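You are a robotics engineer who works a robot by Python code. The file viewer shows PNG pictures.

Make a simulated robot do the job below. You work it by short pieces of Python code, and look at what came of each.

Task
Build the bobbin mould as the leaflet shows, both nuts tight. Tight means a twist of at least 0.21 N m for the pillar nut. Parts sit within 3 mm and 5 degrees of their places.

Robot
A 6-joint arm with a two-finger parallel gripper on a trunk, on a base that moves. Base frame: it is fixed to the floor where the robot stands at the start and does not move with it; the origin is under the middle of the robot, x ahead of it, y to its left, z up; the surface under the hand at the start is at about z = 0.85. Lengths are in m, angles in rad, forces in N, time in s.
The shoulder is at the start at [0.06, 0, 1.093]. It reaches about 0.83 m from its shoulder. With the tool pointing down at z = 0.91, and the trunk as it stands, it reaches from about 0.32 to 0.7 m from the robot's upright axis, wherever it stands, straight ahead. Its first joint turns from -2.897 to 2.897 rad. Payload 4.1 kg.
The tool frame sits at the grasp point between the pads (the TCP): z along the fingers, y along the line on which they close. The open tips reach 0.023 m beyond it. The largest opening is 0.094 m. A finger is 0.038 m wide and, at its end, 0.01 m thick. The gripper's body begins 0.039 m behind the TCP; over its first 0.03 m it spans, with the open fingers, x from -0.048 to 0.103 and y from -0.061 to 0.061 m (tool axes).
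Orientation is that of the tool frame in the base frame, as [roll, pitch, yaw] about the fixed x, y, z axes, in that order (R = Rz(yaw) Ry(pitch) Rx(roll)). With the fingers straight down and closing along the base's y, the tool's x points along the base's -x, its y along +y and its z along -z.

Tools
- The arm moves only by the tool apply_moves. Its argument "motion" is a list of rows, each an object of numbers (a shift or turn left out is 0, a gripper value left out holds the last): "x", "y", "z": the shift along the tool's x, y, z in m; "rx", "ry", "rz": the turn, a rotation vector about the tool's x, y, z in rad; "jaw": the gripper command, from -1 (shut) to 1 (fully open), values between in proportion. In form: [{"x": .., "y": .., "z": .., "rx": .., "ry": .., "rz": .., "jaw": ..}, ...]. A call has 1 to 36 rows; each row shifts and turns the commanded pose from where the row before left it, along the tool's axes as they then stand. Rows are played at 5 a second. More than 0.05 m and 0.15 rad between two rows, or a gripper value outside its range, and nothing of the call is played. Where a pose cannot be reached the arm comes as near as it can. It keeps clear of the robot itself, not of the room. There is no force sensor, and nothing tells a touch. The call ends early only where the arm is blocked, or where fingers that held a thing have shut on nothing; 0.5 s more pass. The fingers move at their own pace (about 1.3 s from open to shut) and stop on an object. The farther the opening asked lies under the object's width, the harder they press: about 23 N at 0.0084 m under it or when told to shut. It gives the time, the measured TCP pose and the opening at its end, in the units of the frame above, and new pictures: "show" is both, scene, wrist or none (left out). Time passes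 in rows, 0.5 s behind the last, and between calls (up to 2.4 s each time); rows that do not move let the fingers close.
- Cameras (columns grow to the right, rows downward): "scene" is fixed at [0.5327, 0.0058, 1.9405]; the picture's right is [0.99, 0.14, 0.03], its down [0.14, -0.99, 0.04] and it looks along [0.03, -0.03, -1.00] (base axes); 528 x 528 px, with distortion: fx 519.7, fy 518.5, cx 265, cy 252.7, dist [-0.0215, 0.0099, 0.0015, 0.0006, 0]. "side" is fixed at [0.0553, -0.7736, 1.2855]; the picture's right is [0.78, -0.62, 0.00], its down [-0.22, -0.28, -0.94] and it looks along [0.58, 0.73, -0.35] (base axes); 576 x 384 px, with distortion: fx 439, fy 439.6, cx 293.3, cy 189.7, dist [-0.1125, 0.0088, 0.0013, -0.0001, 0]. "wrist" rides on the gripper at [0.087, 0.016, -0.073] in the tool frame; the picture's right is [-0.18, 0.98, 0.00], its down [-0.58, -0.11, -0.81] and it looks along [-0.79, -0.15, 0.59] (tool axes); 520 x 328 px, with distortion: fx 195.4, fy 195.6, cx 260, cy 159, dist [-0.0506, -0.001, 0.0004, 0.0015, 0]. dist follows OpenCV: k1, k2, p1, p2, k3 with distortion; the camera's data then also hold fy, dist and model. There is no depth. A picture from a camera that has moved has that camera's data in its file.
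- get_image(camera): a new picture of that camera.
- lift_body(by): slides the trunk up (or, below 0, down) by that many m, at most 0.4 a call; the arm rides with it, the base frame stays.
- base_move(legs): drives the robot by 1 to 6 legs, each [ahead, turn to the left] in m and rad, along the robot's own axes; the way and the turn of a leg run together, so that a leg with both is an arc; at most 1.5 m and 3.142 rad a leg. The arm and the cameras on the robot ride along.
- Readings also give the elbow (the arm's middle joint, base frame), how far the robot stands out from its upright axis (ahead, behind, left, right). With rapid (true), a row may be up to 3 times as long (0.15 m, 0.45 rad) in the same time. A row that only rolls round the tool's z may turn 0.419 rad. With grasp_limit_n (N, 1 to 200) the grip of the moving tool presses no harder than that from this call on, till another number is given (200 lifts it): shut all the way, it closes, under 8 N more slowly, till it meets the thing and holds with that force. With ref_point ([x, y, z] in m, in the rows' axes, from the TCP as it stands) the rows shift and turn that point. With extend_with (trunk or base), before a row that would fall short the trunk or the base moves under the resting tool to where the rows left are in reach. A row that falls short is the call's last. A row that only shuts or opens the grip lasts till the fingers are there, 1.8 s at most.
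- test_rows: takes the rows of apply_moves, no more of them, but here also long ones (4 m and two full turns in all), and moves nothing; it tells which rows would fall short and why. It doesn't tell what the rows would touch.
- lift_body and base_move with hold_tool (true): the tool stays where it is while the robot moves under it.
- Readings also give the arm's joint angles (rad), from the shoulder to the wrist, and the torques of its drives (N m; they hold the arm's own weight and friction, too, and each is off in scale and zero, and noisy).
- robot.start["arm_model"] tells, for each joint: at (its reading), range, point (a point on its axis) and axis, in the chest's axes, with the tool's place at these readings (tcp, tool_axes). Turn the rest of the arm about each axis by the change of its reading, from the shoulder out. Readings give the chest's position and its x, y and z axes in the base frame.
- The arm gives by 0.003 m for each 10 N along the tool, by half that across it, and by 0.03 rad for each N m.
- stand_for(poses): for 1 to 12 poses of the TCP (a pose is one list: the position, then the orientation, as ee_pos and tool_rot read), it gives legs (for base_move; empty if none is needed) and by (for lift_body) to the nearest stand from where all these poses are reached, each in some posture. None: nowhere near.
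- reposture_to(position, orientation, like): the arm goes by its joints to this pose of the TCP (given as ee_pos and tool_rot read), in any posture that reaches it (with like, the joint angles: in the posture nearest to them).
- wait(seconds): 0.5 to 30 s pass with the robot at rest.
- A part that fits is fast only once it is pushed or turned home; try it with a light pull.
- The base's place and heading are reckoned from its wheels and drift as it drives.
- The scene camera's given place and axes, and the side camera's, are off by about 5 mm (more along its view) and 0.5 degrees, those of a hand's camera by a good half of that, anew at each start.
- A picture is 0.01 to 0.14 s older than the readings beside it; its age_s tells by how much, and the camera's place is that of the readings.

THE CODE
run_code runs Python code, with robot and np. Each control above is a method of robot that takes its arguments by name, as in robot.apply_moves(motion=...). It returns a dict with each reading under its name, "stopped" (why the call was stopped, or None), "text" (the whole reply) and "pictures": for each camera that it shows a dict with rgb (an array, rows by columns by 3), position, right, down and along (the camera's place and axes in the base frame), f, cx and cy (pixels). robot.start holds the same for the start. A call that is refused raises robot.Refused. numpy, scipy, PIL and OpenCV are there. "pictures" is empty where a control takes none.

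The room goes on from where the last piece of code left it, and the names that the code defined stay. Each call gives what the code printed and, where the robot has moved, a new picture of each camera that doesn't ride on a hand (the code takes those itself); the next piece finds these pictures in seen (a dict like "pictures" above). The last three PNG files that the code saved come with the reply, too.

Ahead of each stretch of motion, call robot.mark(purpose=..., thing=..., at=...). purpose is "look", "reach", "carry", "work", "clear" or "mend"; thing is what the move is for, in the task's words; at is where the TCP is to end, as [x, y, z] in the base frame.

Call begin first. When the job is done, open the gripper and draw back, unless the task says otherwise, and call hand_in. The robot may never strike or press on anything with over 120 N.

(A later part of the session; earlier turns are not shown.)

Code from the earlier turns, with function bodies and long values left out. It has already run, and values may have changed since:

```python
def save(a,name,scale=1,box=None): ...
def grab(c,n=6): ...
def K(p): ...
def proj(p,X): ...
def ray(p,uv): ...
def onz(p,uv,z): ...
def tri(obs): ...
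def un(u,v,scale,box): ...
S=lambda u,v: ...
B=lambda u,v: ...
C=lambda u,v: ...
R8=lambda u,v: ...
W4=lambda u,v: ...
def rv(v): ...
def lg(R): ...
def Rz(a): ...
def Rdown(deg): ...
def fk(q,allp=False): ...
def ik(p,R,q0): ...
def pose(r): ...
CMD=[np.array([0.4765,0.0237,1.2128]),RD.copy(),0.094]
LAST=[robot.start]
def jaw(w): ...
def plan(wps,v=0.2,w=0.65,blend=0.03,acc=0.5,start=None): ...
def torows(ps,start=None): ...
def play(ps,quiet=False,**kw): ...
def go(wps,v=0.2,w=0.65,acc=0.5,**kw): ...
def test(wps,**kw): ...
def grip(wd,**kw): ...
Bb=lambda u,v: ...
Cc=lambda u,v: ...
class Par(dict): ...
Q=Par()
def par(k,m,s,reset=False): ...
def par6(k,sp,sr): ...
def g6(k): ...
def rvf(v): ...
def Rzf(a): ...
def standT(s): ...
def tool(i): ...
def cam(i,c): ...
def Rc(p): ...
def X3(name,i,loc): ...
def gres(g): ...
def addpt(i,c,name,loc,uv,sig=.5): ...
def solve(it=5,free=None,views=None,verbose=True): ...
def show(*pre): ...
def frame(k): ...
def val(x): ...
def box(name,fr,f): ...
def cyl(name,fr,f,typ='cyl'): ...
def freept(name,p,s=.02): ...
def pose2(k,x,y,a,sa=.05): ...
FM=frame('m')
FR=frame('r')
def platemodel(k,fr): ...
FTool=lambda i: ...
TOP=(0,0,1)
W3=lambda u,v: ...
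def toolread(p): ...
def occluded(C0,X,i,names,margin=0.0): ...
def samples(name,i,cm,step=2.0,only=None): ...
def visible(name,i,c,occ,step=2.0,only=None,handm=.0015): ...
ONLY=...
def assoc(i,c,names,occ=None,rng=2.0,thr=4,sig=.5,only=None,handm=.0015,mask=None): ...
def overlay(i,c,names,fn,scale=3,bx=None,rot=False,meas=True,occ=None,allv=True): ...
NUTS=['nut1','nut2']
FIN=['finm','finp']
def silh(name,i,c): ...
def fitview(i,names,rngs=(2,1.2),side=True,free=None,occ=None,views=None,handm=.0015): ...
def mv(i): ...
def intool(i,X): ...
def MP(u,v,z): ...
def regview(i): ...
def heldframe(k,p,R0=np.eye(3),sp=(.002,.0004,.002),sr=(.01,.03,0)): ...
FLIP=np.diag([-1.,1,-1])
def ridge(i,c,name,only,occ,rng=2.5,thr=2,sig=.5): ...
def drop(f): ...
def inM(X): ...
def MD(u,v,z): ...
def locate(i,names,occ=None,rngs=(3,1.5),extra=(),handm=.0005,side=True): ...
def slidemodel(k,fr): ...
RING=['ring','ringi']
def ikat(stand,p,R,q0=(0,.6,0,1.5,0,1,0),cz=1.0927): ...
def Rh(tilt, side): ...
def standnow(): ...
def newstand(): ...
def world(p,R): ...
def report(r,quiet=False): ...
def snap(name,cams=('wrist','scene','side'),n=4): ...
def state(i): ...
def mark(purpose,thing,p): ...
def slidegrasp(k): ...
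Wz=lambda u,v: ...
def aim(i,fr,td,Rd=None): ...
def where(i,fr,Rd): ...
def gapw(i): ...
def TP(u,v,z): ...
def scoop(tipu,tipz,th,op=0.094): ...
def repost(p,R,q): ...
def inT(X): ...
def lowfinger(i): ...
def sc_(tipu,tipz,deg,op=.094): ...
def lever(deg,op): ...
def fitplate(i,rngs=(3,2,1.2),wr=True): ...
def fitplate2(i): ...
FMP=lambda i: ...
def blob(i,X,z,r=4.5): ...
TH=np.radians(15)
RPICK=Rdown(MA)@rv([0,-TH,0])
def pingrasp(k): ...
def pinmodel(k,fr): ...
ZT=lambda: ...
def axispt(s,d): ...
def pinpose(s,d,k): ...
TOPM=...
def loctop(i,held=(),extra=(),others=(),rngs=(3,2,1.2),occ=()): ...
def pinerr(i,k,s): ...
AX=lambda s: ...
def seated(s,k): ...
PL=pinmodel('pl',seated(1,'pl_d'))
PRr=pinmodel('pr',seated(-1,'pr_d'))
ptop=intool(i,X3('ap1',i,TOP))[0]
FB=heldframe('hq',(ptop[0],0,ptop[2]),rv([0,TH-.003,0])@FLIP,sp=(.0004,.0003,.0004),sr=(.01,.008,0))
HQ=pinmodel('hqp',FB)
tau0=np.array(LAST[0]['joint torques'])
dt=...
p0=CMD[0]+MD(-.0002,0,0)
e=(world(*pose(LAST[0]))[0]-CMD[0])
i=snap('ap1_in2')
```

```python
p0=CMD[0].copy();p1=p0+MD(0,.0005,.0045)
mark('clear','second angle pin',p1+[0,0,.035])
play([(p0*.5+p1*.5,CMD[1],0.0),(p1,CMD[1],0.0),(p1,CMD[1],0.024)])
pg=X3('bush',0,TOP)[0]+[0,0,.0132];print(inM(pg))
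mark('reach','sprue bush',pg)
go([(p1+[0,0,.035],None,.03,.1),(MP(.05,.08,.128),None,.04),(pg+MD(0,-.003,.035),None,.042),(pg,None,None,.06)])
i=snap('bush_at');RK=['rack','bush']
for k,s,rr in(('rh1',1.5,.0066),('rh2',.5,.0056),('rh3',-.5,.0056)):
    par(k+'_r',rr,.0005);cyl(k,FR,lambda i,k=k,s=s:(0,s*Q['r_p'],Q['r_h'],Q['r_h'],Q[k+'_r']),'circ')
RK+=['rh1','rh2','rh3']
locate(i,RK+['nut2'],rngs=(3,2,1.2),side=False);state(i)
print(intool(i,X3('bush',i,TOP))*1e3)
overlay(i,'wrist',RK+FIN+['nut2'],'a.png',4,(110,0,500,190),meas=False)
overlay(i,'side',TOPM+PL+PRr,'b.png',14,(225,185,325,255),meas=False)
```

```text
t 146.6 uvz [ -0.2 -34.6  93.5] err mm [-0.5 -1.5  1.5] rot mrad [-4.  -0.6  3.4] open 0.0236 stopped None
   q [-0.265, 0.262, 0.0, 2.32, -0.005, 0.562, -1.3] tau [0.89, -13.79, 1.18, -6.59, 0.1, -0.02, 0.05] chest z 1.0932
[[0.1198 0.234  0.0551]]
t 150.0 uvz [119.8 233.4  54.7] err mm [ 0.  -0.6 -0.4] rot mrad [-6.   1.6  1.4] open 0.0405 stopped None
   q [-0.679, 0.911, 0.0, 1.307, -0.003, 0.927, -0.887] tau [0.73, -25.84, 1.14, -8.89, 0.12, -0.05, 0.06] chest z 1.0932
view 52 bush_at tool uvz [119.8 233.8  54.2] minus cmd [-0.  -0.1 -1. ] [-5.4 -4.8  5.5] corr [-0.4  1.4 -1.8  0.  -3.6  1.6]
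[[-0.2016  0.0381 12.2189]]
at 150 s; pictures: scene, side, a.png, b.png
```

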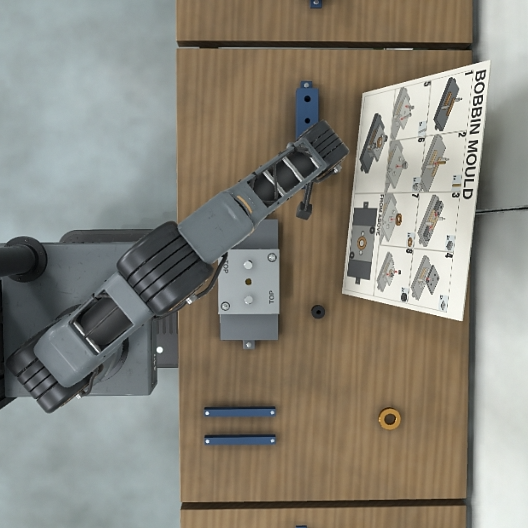

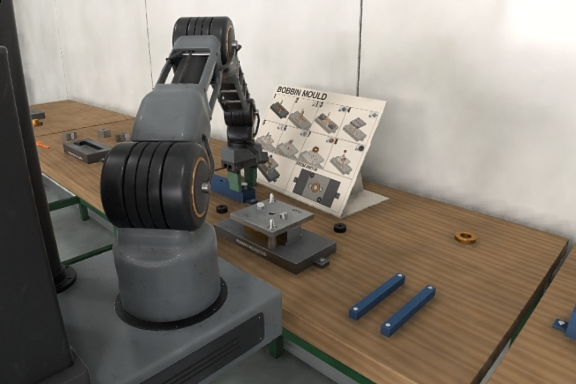

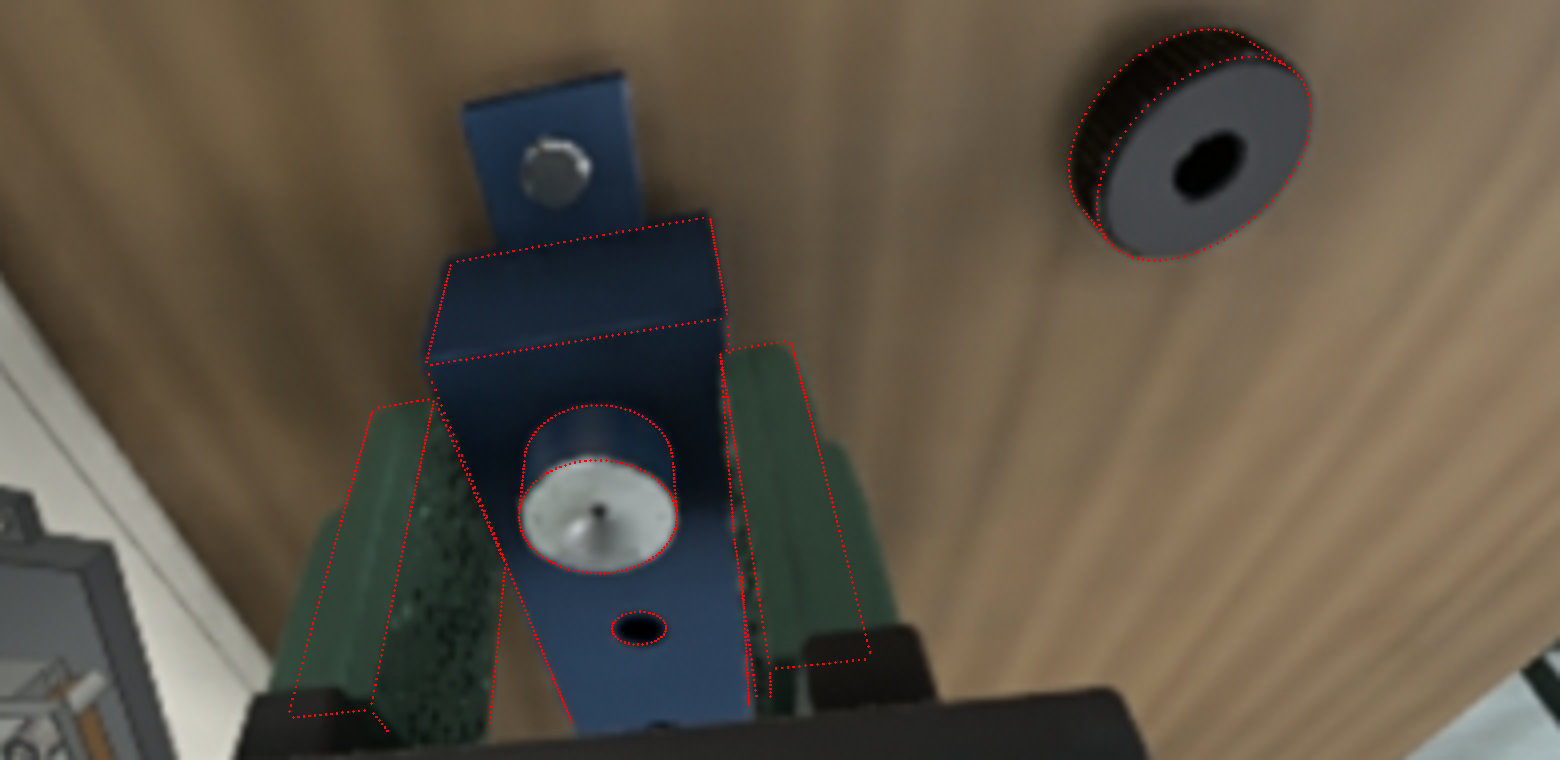

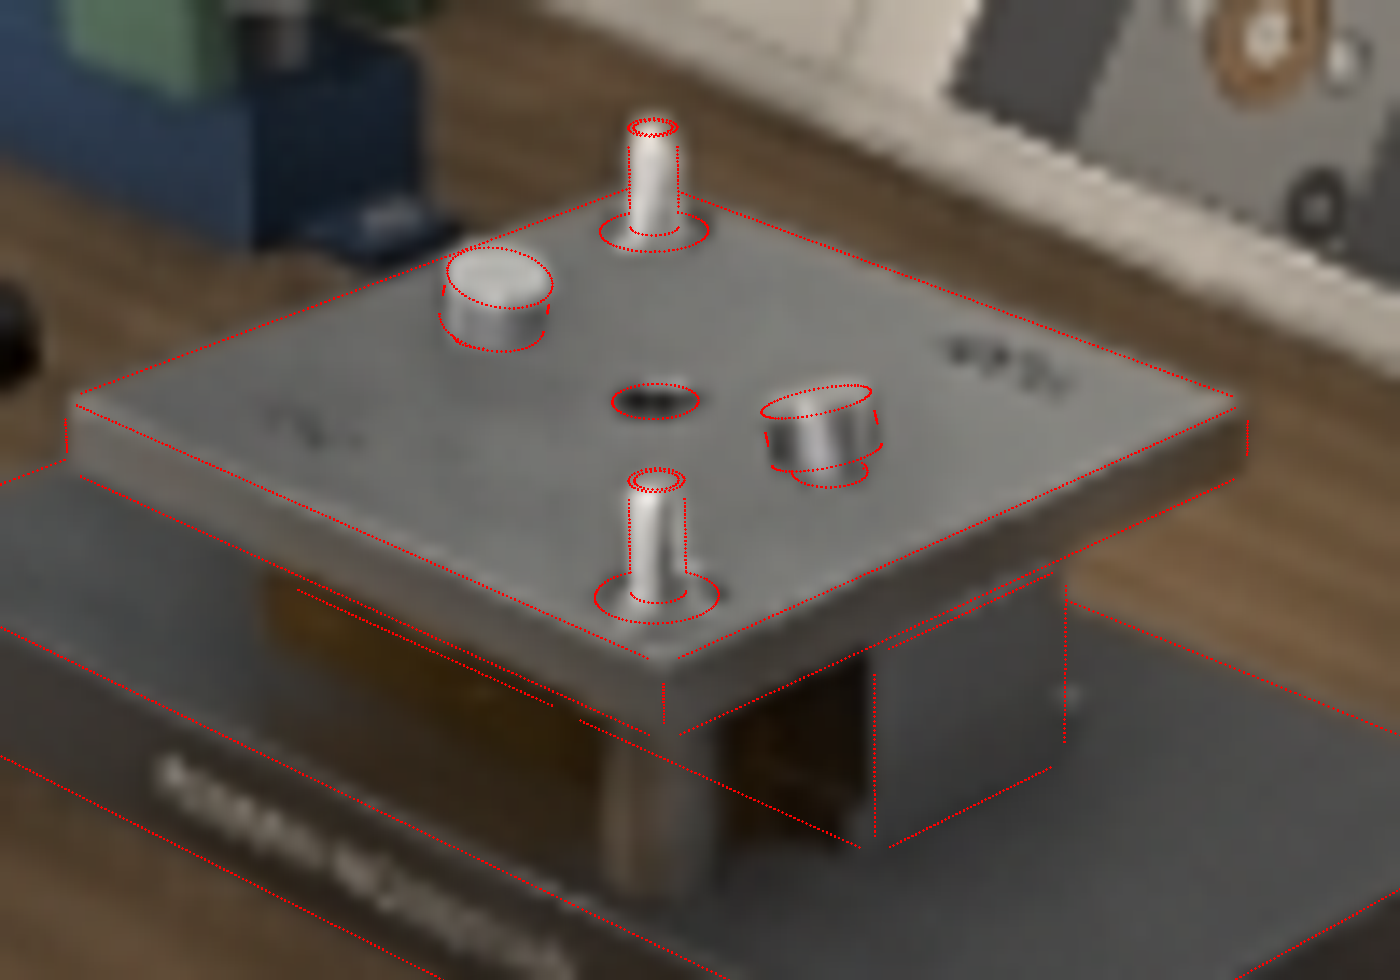

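```python
play([(CMD[0]+[0,0,.0012],CMD[1],0.03)],quiet=True);grip(0.0)
i=snap('bush_grip');locate(i,RK+['nut2'],rngs=(2,1.2),side=False);state(i)
ptop=intool(i,X3('bush',i,TOP))[0];print(ptop*1e3)
FU=heldframe('hu',(ptop[0],0,ptop[2]),FLIP,sp=(.0005,.0003,.0005),sr=(.005,.008,0));par('bush_t',.012,.0005);par('bush_L',.023,.002)
def bushmodel(k,fr):
    cyl(k,fr,lambda i:(0,0,-Q['bush_t'],0,Q['bush_r']));cyl(k+'s',fr,lambda i:(0,0,-Q['bush_L'],-Q['bush_t'],.006));ONLY[k+'s']=['sil'];return [k,k+'s']
HU=bushmodel('hub',FU)
if .021<LAST[0]['opening']<.0255:
    mark('carry','sprue bush',MP(0,0,.0925))
    p0=CMD[0].copy();h=MP(Q['mp_u'],Q['mp_v'],ZT()+.030)-CMD[1]@ptop
    go([(p0+[0,0,.022],None,None,.06),(p0+MD(-.02,-.05,.08),),(h+MD(.004,.008,.028),),(h,None,None,.05)])
    i=snap('bush_hover')
    loctop(i,HU,('hu_',),['nut1','nut2','pl','pr']);show('hu_');print(inM(X3('hubs',i,[(0,0,-1)]))*1e3,inM(X3('hub',i,TOP))*1e3)
    overlay(i,'wrist',TOPM+HU+FIN+NUTS+PL+PRr,'a.png',7,(160,20,360,180),meas=False)
    overlay(i,'side',TOPM+HU+FIN+PL+PRr,'b.png',20,(246,185,296,230),meas=False)
```

```text
t 151.7 uvz [120.3 233.2  56.8] err mm [ 0.5 -0.8  0.5] rot mrad [-6.   1.6  1.4] open 0.0229 stopped None
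   q [-0.679, 0.906, 0.0, 1.311, -0.005, 0.927, -0.888] tau [0.77, -24.92, 1.19, -9.02, 0.14, 0.0, 0.05] chest z 1.0932
view 53 bush_grip tool uvz [119.9 233.   55.7] minus cmd [ 0.1 -1.  -0.6] [-6.3 -3.8  5.5] corr [ 0.5  0.9  0.3 -1.5 -3.5  3.2]
[-1.106   0.1395 13.7996]
t 155.0 uvz [ -1.1  -2.7 110.4] err mm [-1.2 -1.8 -0.3] rot mrad [-4.   1.6  1.4] open 0.0229 stopped None
   q [-0.356, 0.23, 0.0, 2.279, -0.007, 0.632, -1.208] tau [0.44, -13.18, 1.12, -7.14, 0.12, -0.06, 0.06] chest z 1.0932
view 54 bush_hover tool uvz [ -0.2  -1.9 111.3] minus cmd [-0.3 -1.   0.6] [-8.6  2.   4.9] corr [ 0.1  0.5  0.2 -4.4  1.9  2.8]
hu_0=-0.5(0.3), hu_3=0.2(4.8), hu_1=0.2(0.1), hu_4=-2.6(6.4), hu_2=13.9(0.3), hu_5=0.0(0.0)
[[-0.4694 -1.6088 74.4216]] [[-0.4266 -1.4705 97.4212]]
at 155 s; pictures: scene, side, a.png, b.png
```

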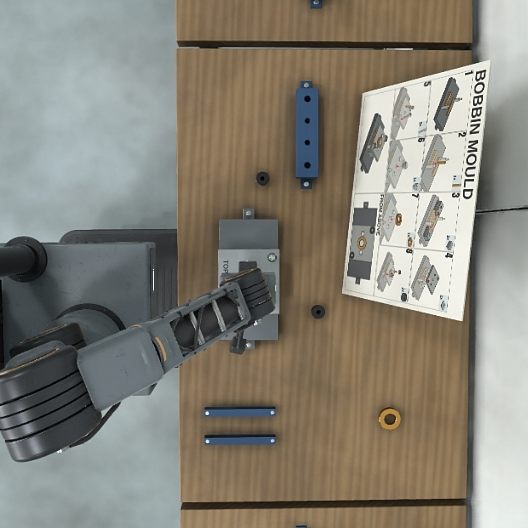

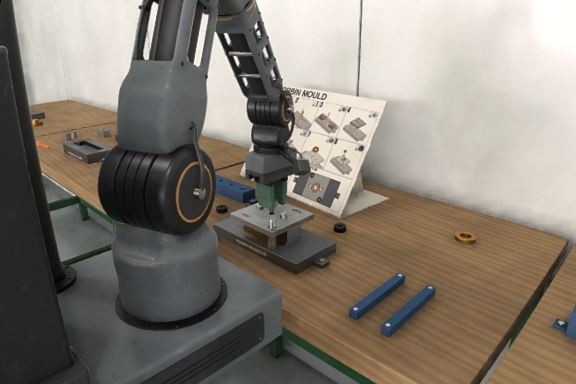

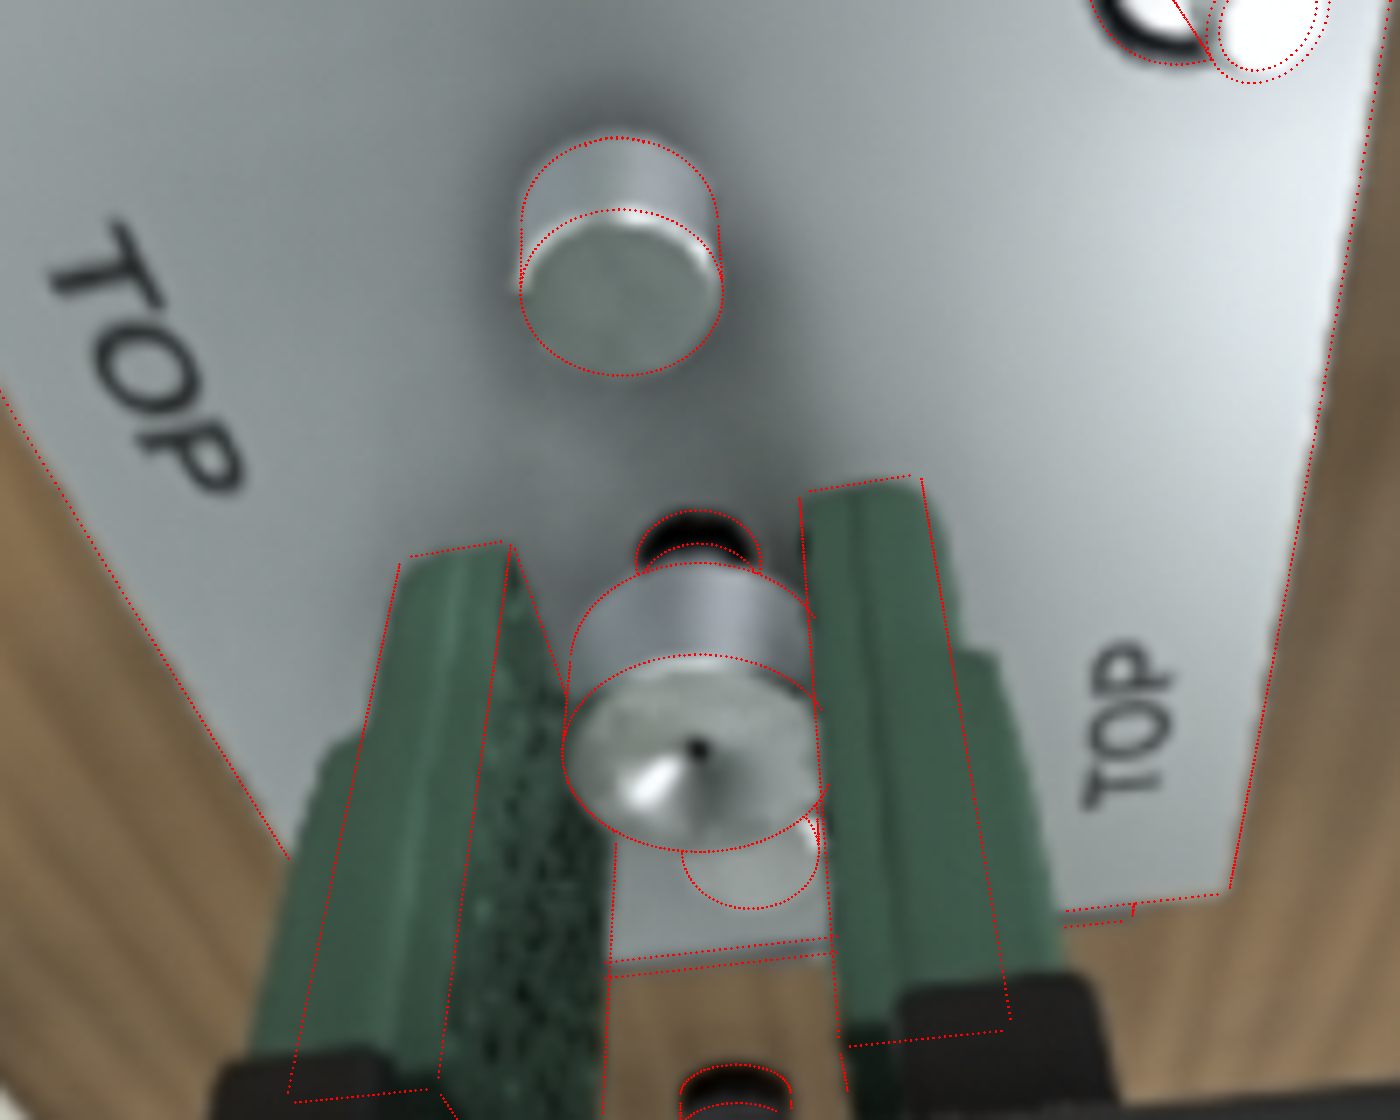

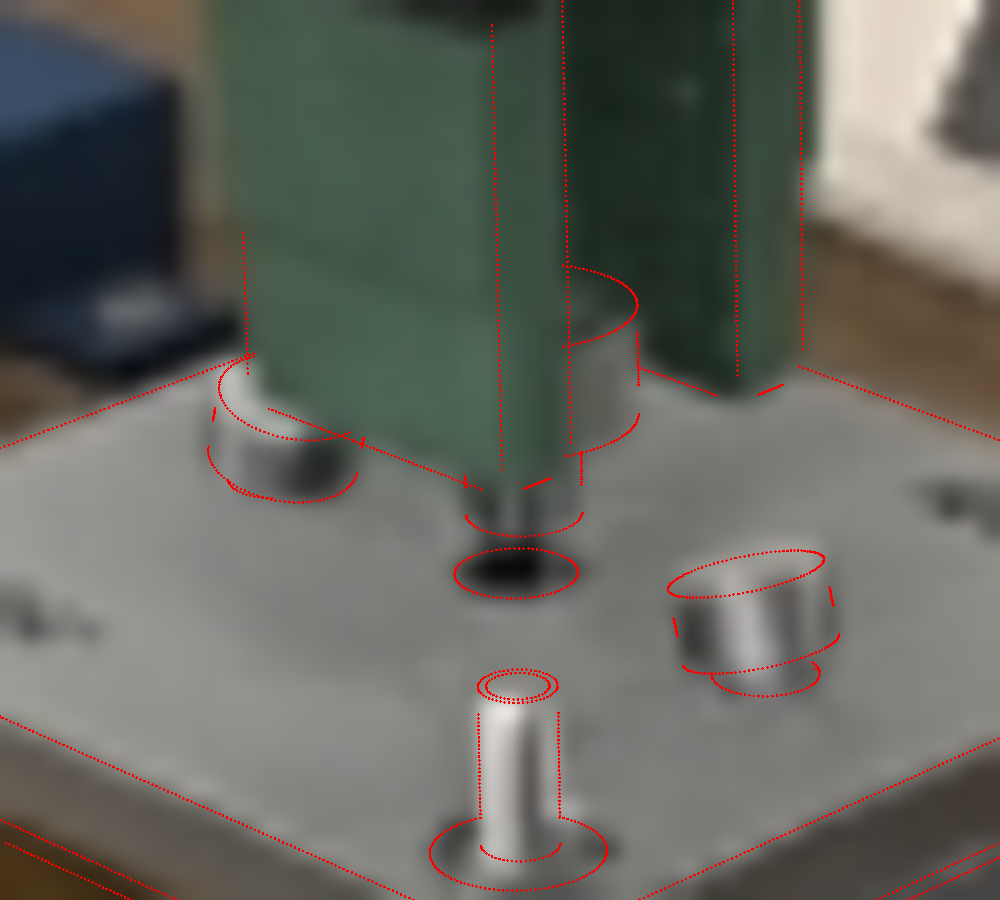

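```python
p0=CMD[0]+MD(.0004,.0016,0)
go([(p0+[0,0,-.004],None,None,.012),(p0+[0,0,-.012],)],v=.018,acc=.3)
i=snap('bush_in1');loctop(i,[],(),['nut1','nut2','pl','pr'],occ=HU);T=inM(X3('hub',i,TOP))[0];print(T*1e3)
if T[2]<.087:
    mark('work','sprue bush',p0+[0,0,-.0185])
    go([(p0+[0,0,-.0235],)],v=.018,acc=.3)
    i=snap('bush_in2');loctop(i,[],(),['nut1','nut2','pl','pr'],occ=HU);T=inM(X3('hub',i,TOP))[0];print(T*1e3)
overlay(i,'wrist',TOPM+HU+FIN+NUTS+PL+PRr,'a.png',7,(160,20,360,180),meas=False)
```

```text
t 156.4 uvz [ 0.2 -0.6 99.3] err mm [-0.3 -1.3  0.6] rot mrad [-6.  -0.6  0.4] open 0.0229 stopped None
   q [-0.361, 0.265, 0.0, 2.279, -0.01, 0.599, -1.197] tau [-0.26, -13.86, 1.2, -7.94, 0.27, -0.21, 0.06] chest z 1.0932
view 55 bush_in1 tool uvz [ 0.3 -0.5 99.9] minus cmd [-0.2 -1.2  1.1] [-9.   2.9  2.6] corr [-0.1  0.2 -0.7 -3.3  1.   0.9]
[ 0.1061 -0.079  85.9568]
t 157.6 uvz [-0.1 -0.8 94.1] err mm [-0.6 -1.5  6.9] rot mrad [ 2.  -3.6  1.4] open 0.0229 stopped None
   q [-0.358, 0.283, 0.0, 2.283, 0.0, 0.576, -1.211] tau [0.95, -6.65, 1.3, -2.06, 0.19, -0.39, 0.04] chest z 1.0942
view 56 bush_in2 tool uvz [ 0.2 -1.  94.3] minus cmd [-0.4 -1.7  7.1] [-0.6  0.1  4.8] corr [ 0.4  0.9 -0.1 -0.3  2.2  0.9]
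[-0.0468 -0.4673 80.4518]
at 158 s; pictures: scene, side, a.png
```

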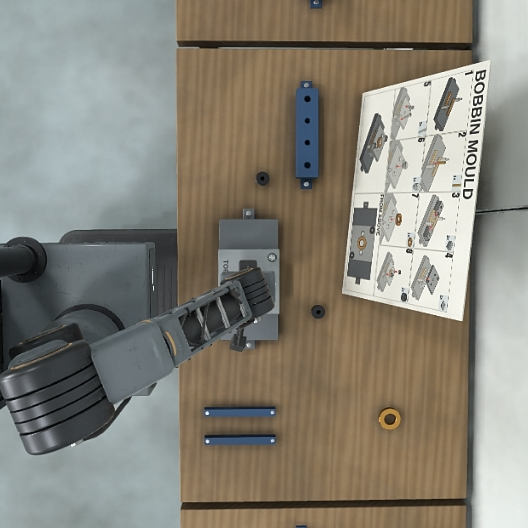

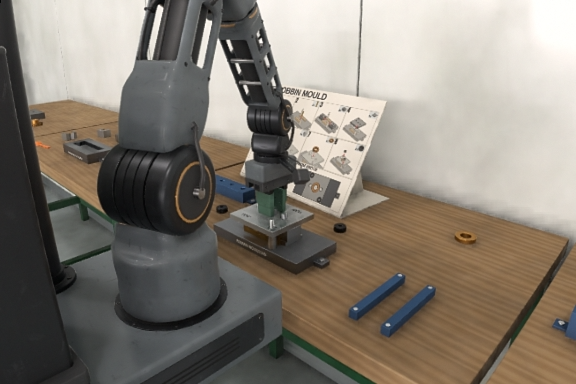

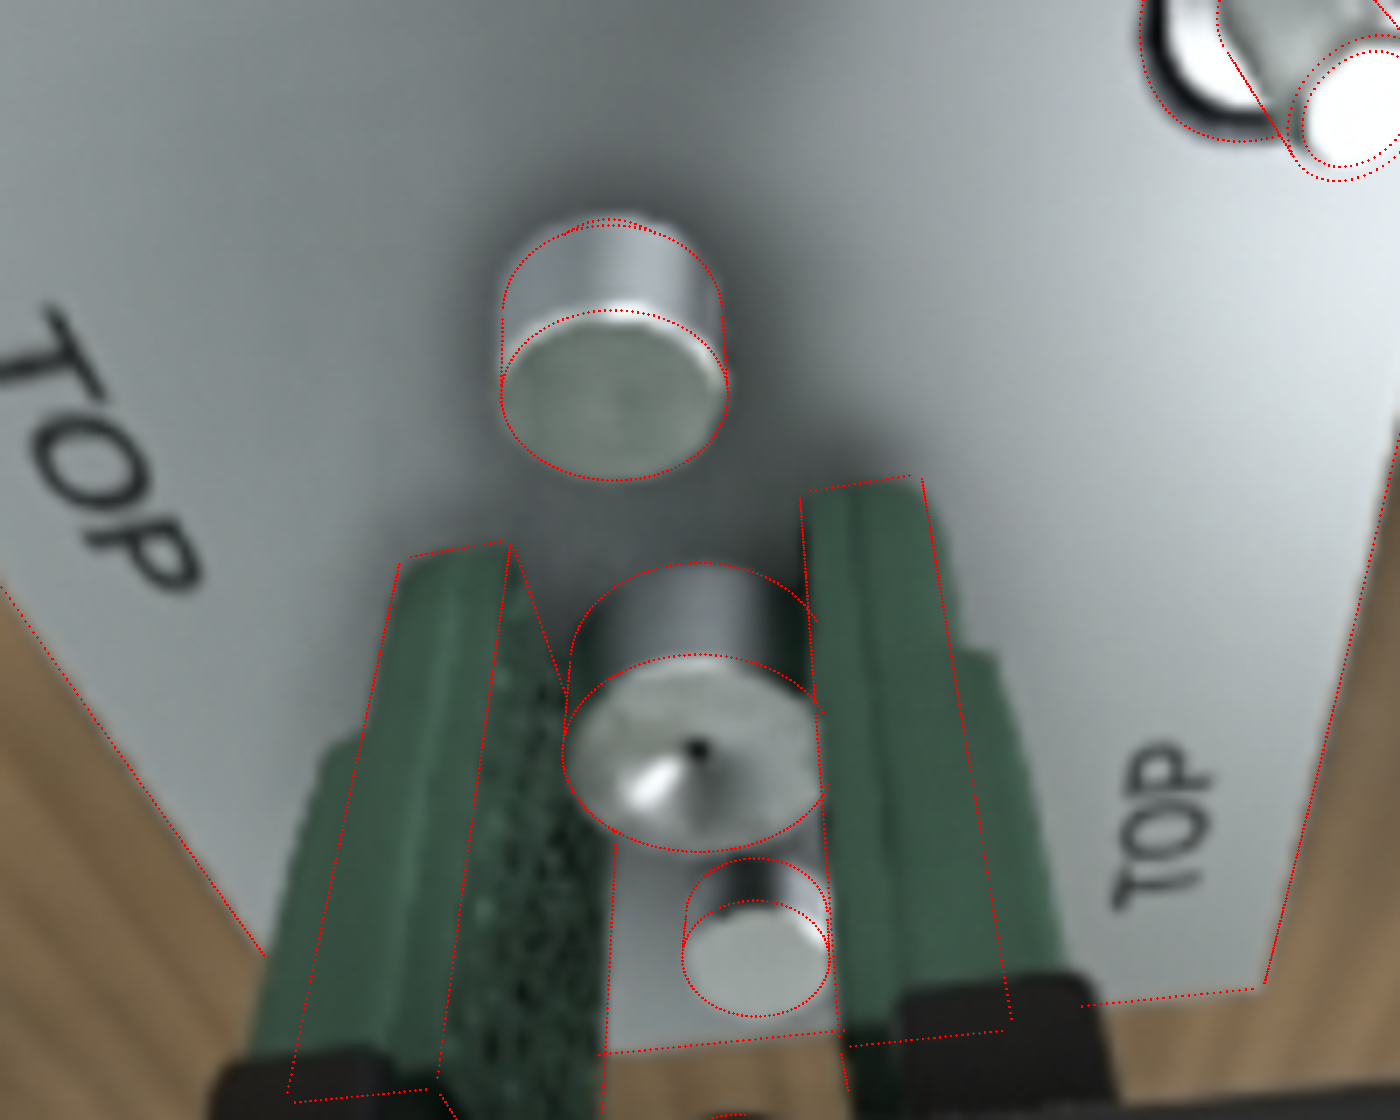

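```python
p0=CMD[0].copy()
go([(p0+MD(0,-.0003,.009),)],v=.025,acc=.2)
i=snap('bush_pull');loctop(i,[],(),['nut1','nut2','pl','pr'],occ=HU);T=inM(X3('hub',i,TOP))[0];print(T*1e3)
```

```text
t 158.5 uvz [ 0.8 -1.3 96.5] err mm [ 0.3 -1.7  0.3] rot mrad [ 1.  -0.4  0.4] open 0.0229 stopped None
   q [-0.356, 0.274, 0.0, 2.283, 0.002, 0.585, -1.215] tau [0.51, -14.76, 1.25, -7.0, 0.12, -0.12, 0.07] chest z 1.0924
view 57 bush_pull tool uvz [ 0.5 -0.8 96.1] minus cmd [-0.  -1.1 -0.2] [-2.   2.   3.7] corr [ 0.9 -0.2  1.3 -2.5  1.6  0.5]
[ 0.283 -0.257 82.197]
at 159 s; pictures: scene, side
```

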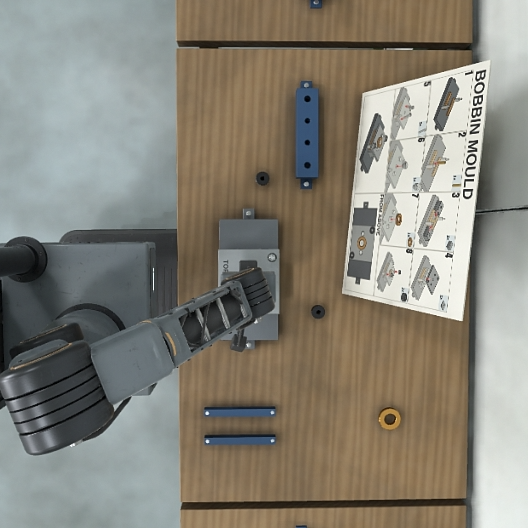

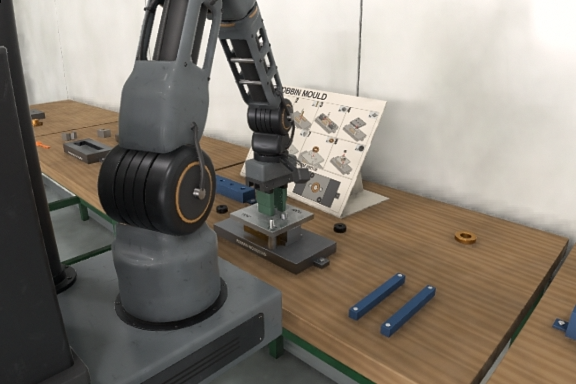

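```python
p0=CMD[0].copy();p1=p0+MD(0,.0002,-.003)
pg=X3('ring',0,(0,0,-1))[0]+[0,0,.0243];print(inM(pg))
wps=[(p1+[0,0,.03],None,.04,.1),(MP(.06,-.05,.13),None,.05),(pg+MD(-.005,.004,.045),None,.066),(pg+[0,0,.016],None,None,.07)]
test(wps+[(pg,)])
play([(p0*.5+p1*.5,CMD[1],0.0),(p1,CMD[1],0.0)],quiet=True)
mark('clear','sprue bush',p1+[0,0,.03])
grip(.034)
mark('reach','locating ring',pg)
go(wps)
i=snap('ring_pre');locate(i,RING,rngs=(3,2,1.2),side=False);state(i)
print(intool(i,X3('ring',i,TOP))*1e3)
overlay(i,'wrist',RING+FIN,'a.png',5,(110,0,410,190),meas=False)
FBU=lambda i:(FM(i)[0],MP(Q['mp_u']+Q['mb_u'],Q['mp_v']+Q['mb_v'],ZT()+Q['mb_h']));par('mb_u',0,.0003);par('mb_v',0,.0003);par('mb_h',.0123,.001)
MB=bushmodel('mbu',FBU)[:1]
overlay(i,'side',TOPM+PL+PRr+MB,'b.png',14,(225,185,325,255),meas=False)
```

```text
[[ 0.2975 -0.2997  0.0243]]
17 every row is in reach
t 159.9 uvz [ 1.2 -0.6 93.7] err mm [ 0.7 -1.2  0.5] rot mrad [ 0.  -0.4  2.4] open 0.034 stopped None
   q [-0.358, 0.284, 0.0, 2.279, -0.002, 0.578, -1.211] tau [0.82, -14.78, 1.04, -6.63, 0.15, -0.06, 0.04] chest z 1.0925
t 163.8 uvz [ 297.  -300.6   40.2] err mm [-0.4 -0.8 -0.1] rot mrad [ 5.  -4.6  3.4] open 0.0658 stopped None
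   q [0.293, 1.264, 0.0, 0.668, 0.005, 1.208, -1.866] tau [0.77, -27.98, 1.15, -10.48, 0.12, 0.01, 0.07] chest z 1.0925
view 58 ring_pre tool uvz [ 296.9 -299.5   39.6] minus cmd [-0.5  0.2 -0.7] [ 2.6 -4.1  4.3] corr [-0.1  1.6 -1.5 -1.6  0.4  0. ]
[[ 0.3278 -0.4018 30.526 ]]
at 164 s; pictures: scene, side, a.png, b.png
```

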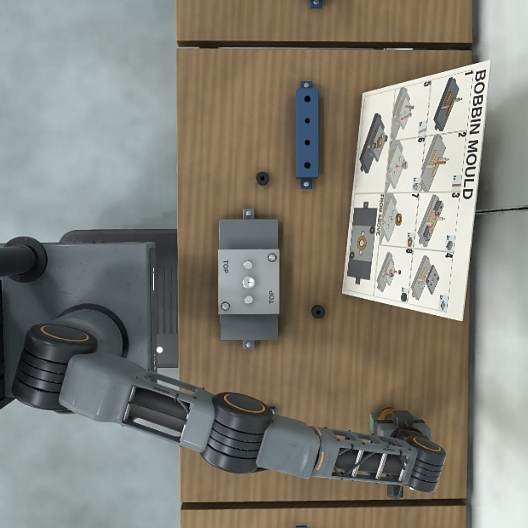

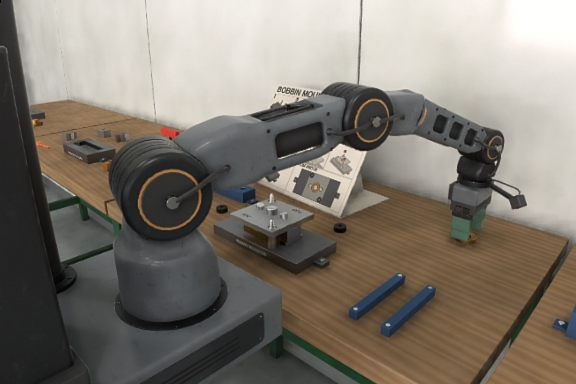

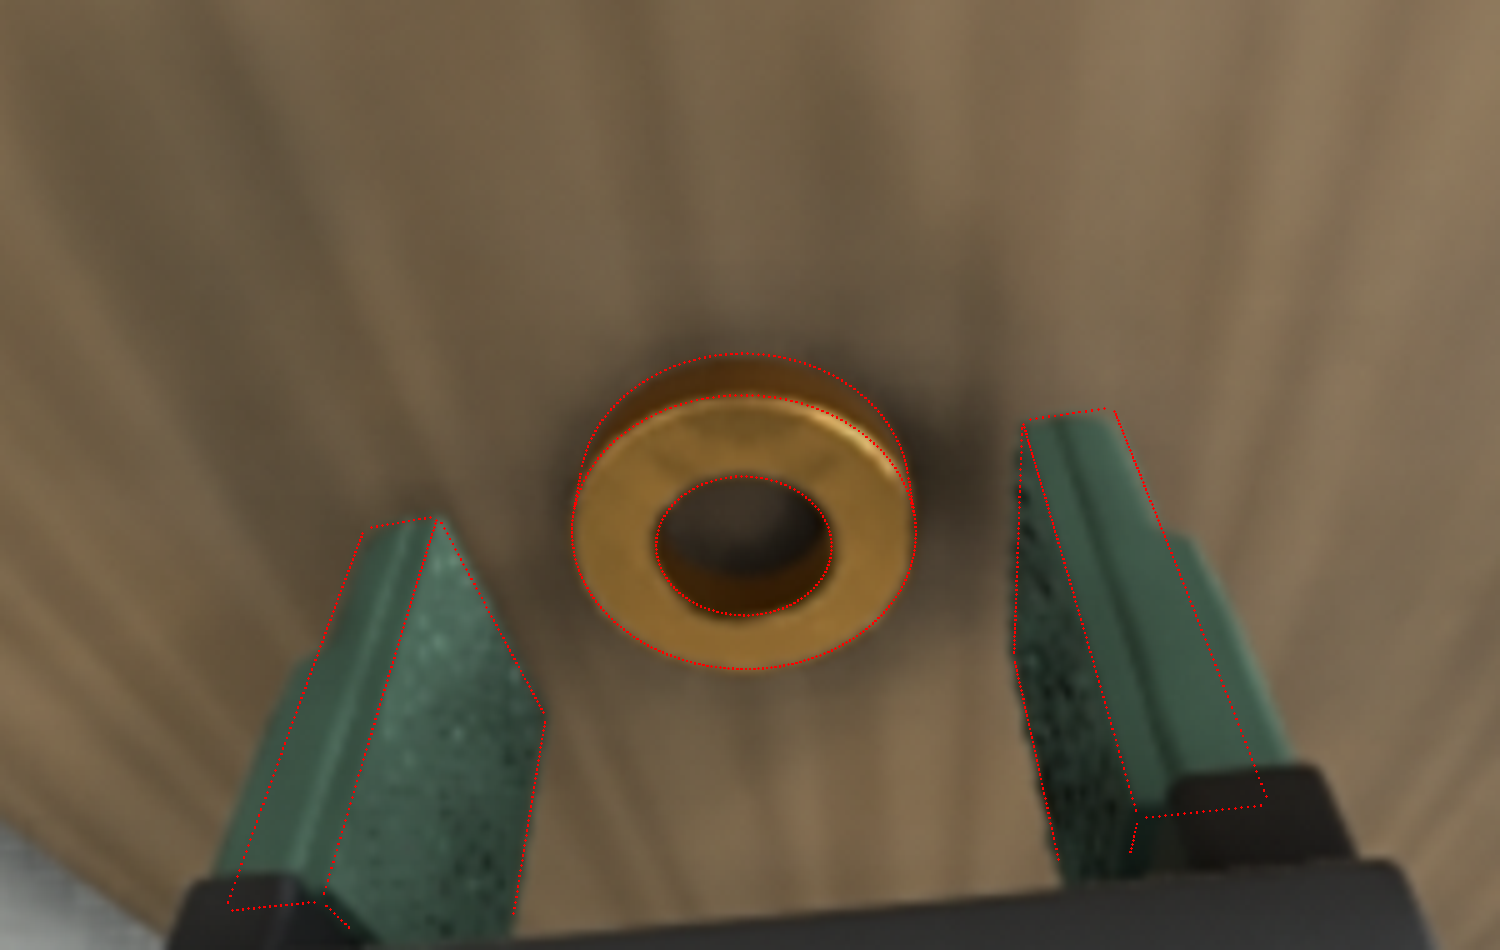

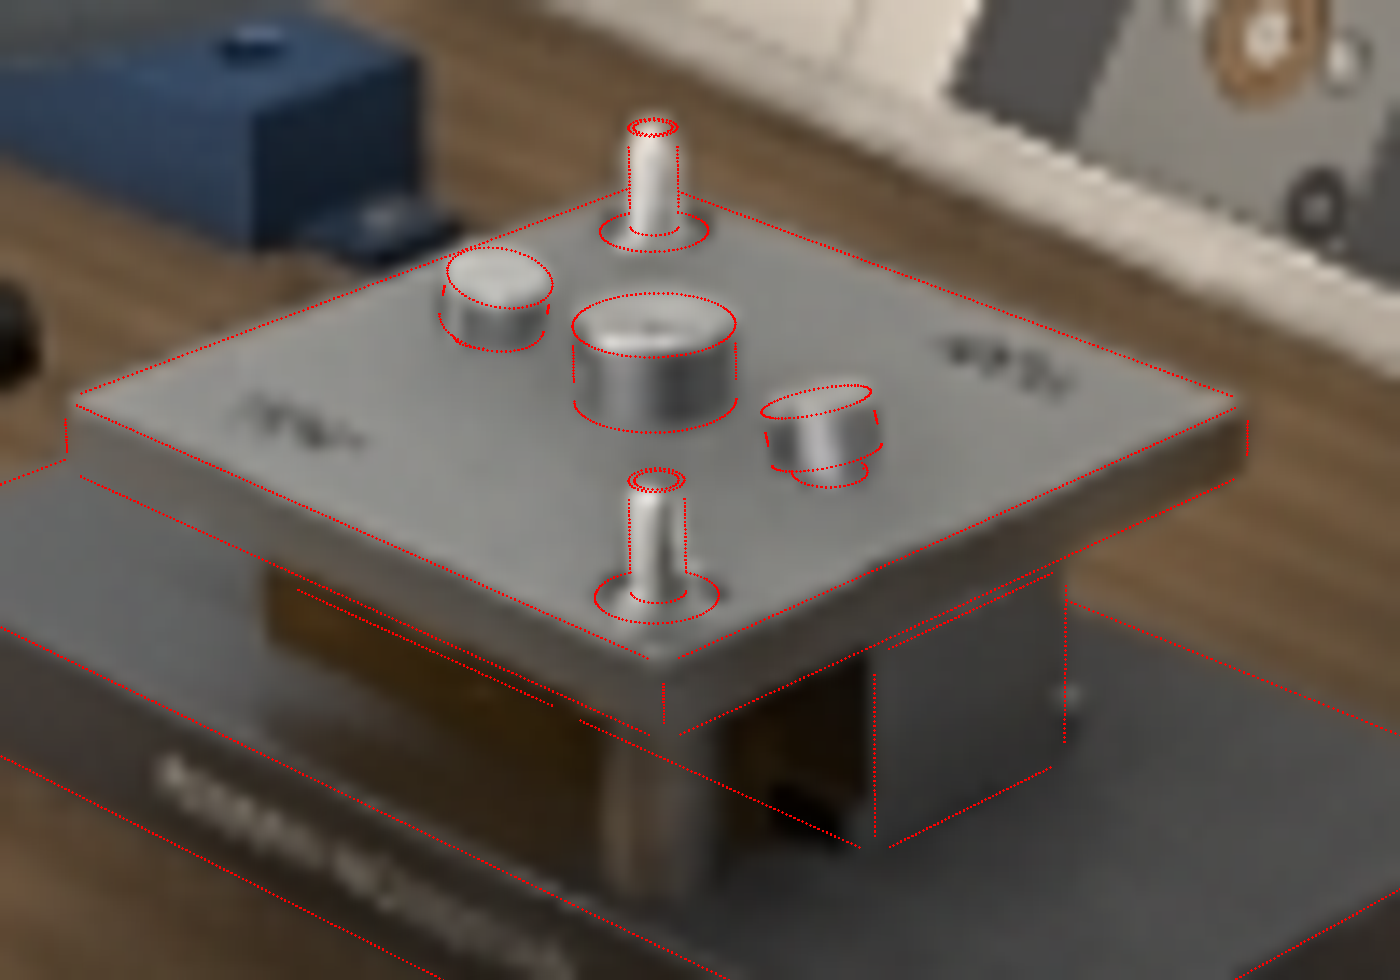

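```python
go([(CMD[0]+MD(.0004,-.0003,-.0143),None,.056)],v=.04,acc=.3)
grip(0.0)
i=snap('ring_grip')
par('ring_r',.023,.0001,True);par('ring_ri',.0123,.0003,True)
FG=heldframe('hg',(0,0,.0253),FLIP,sp=(.001,.0003,.001),sr=(.005,.008,0))
def ringmodel(k,fr):
    cyl(k,fr,lambda i:(0,0,0,Q['ring_h'],Q['ring_r']));cyl(k+'i',fr,lambda i:(0,0,Q['ring_h'],Q['ring_h'],Q['ring_ri']),'circ');return [k,k+'i']
HG=ringmodel('hgr',FG)
locate(i,HG,rngs=(2,1.2),extra=('hg_','ring_h','ring_r'),side=False);show('hg_','ring_');state(i)
if .043<LAST[0]['opening']<.0475:
    mark('carry','locating ring',MP(0,0,.0925))
    p0=CMD[0].copy();h=MP(Q['mp_u'],Q['mp_v'],ZT()+.0123+.006)-CMD[1]@g6('hg_')[:3]
    go([(p0+MD(-.003,.003,.025),None,None,.08),(h+MD(.05,-.05,.018),),(h+MD(0,0,.014),),(h,None,None,.04)])
    i=snap('ring_hover')
    loctop(i,HG,('hg_',),['nut1','nut2','pl','pr','mbu']);show('hg_');where(i,FG,Rz(Q['m_a']+np.pi/2))
    overlay(i,'wrist',TOPM+HG+FIN+NUTS+PL+PRr+MB,'a.png',6,(140,0,400,180),meas=False)
    overlay(i,'side',TOPM+HG+FIN+PL+PRr+MB,'b.png',20,(246,185,296,230),meas=False)
```

```text
t 164.9 uvz [ 296.  -300.7   25.4] err mm [-1.9 -0.7 -0.6] rot mrad [ 5.  -4.6  3.4] open 0.0557 stopped None
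   q [0.293, 1.292, 0.0, 0.656, 0.005, 1.19, -1.866] tau [0.91, -28.33, 1.27, -10.59, 0.12, -0.05, 0.04] chest z 1.0925
t 166.0 uvz [ 296.1 -300.7   25.2] err mm [-1.8 -0.7 -0.8] rot mrad [ 5.  -4.6  3.4] open 0.045 stopped None
   q [0.293, 1.293, 0.0, 0.656, 0.003, 1.19, -1.866] tau [0.66, -28.33, 1.26, -10.31, 0.13, 0.0, 0.04] chest z 1.0925
hg_0=-0.4(0.4), hg_3=-0.7(4.3), hg_1=0.2(0.1), hg_4=3.1(5.5), hg_2=25.0(0.5), hg_5=0.0(0.0)
ring_x=874.1(0.6), ring_y=-347.8(0.5), ring_a=0.0(0.0), ring_r=23.0(0.1), ring_h=8.4(0.3), ring_ri=12.4(0.1)
view 59 ring_grip tool uvz [ 296.9 -300.5   27.3] minus cmd [-0.9 -0.5  1.3] [ 3.5 -1.6  2.6] corr [ 0. -0.  0. -0.  0.  0.]
t 169.7 uvz [ -1.7  -1.1 110.9] err mm [-1.8 -0.9  0.7] rot mrad [ 1.  -0.6  3.4] open 0.045 stopped None
   q [-0.358, 0.23, 0.0, 2.279, 0.0, 0.63, -1.211] tau [0.71, -13.9, 1.14, -7.92, 0.09, -0.05, 0.07] chest z 1.0925
view 60 ring_hover tool uvz [ -0.7  -0.7 111.2] minus cmd [-0.8 -0.5  0.9] [-3.5  2.1  4.7] corr [ 0.9  0.8  0.2 -3.1  2.1  1.2]
hg_0=-0.3(0.3), hg_3=-2.0(4.4), hg_1=0.2(0.1), hg_4=0.6(5.6), hg_2=24.9(0.3), hg_5=0.0(0.0)
part uvz [-0.92 -0.48 86.26] rot mrad [-4.   4.1  4.8]
at 170 s; pictures: scene, side, a.png, b.png
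```

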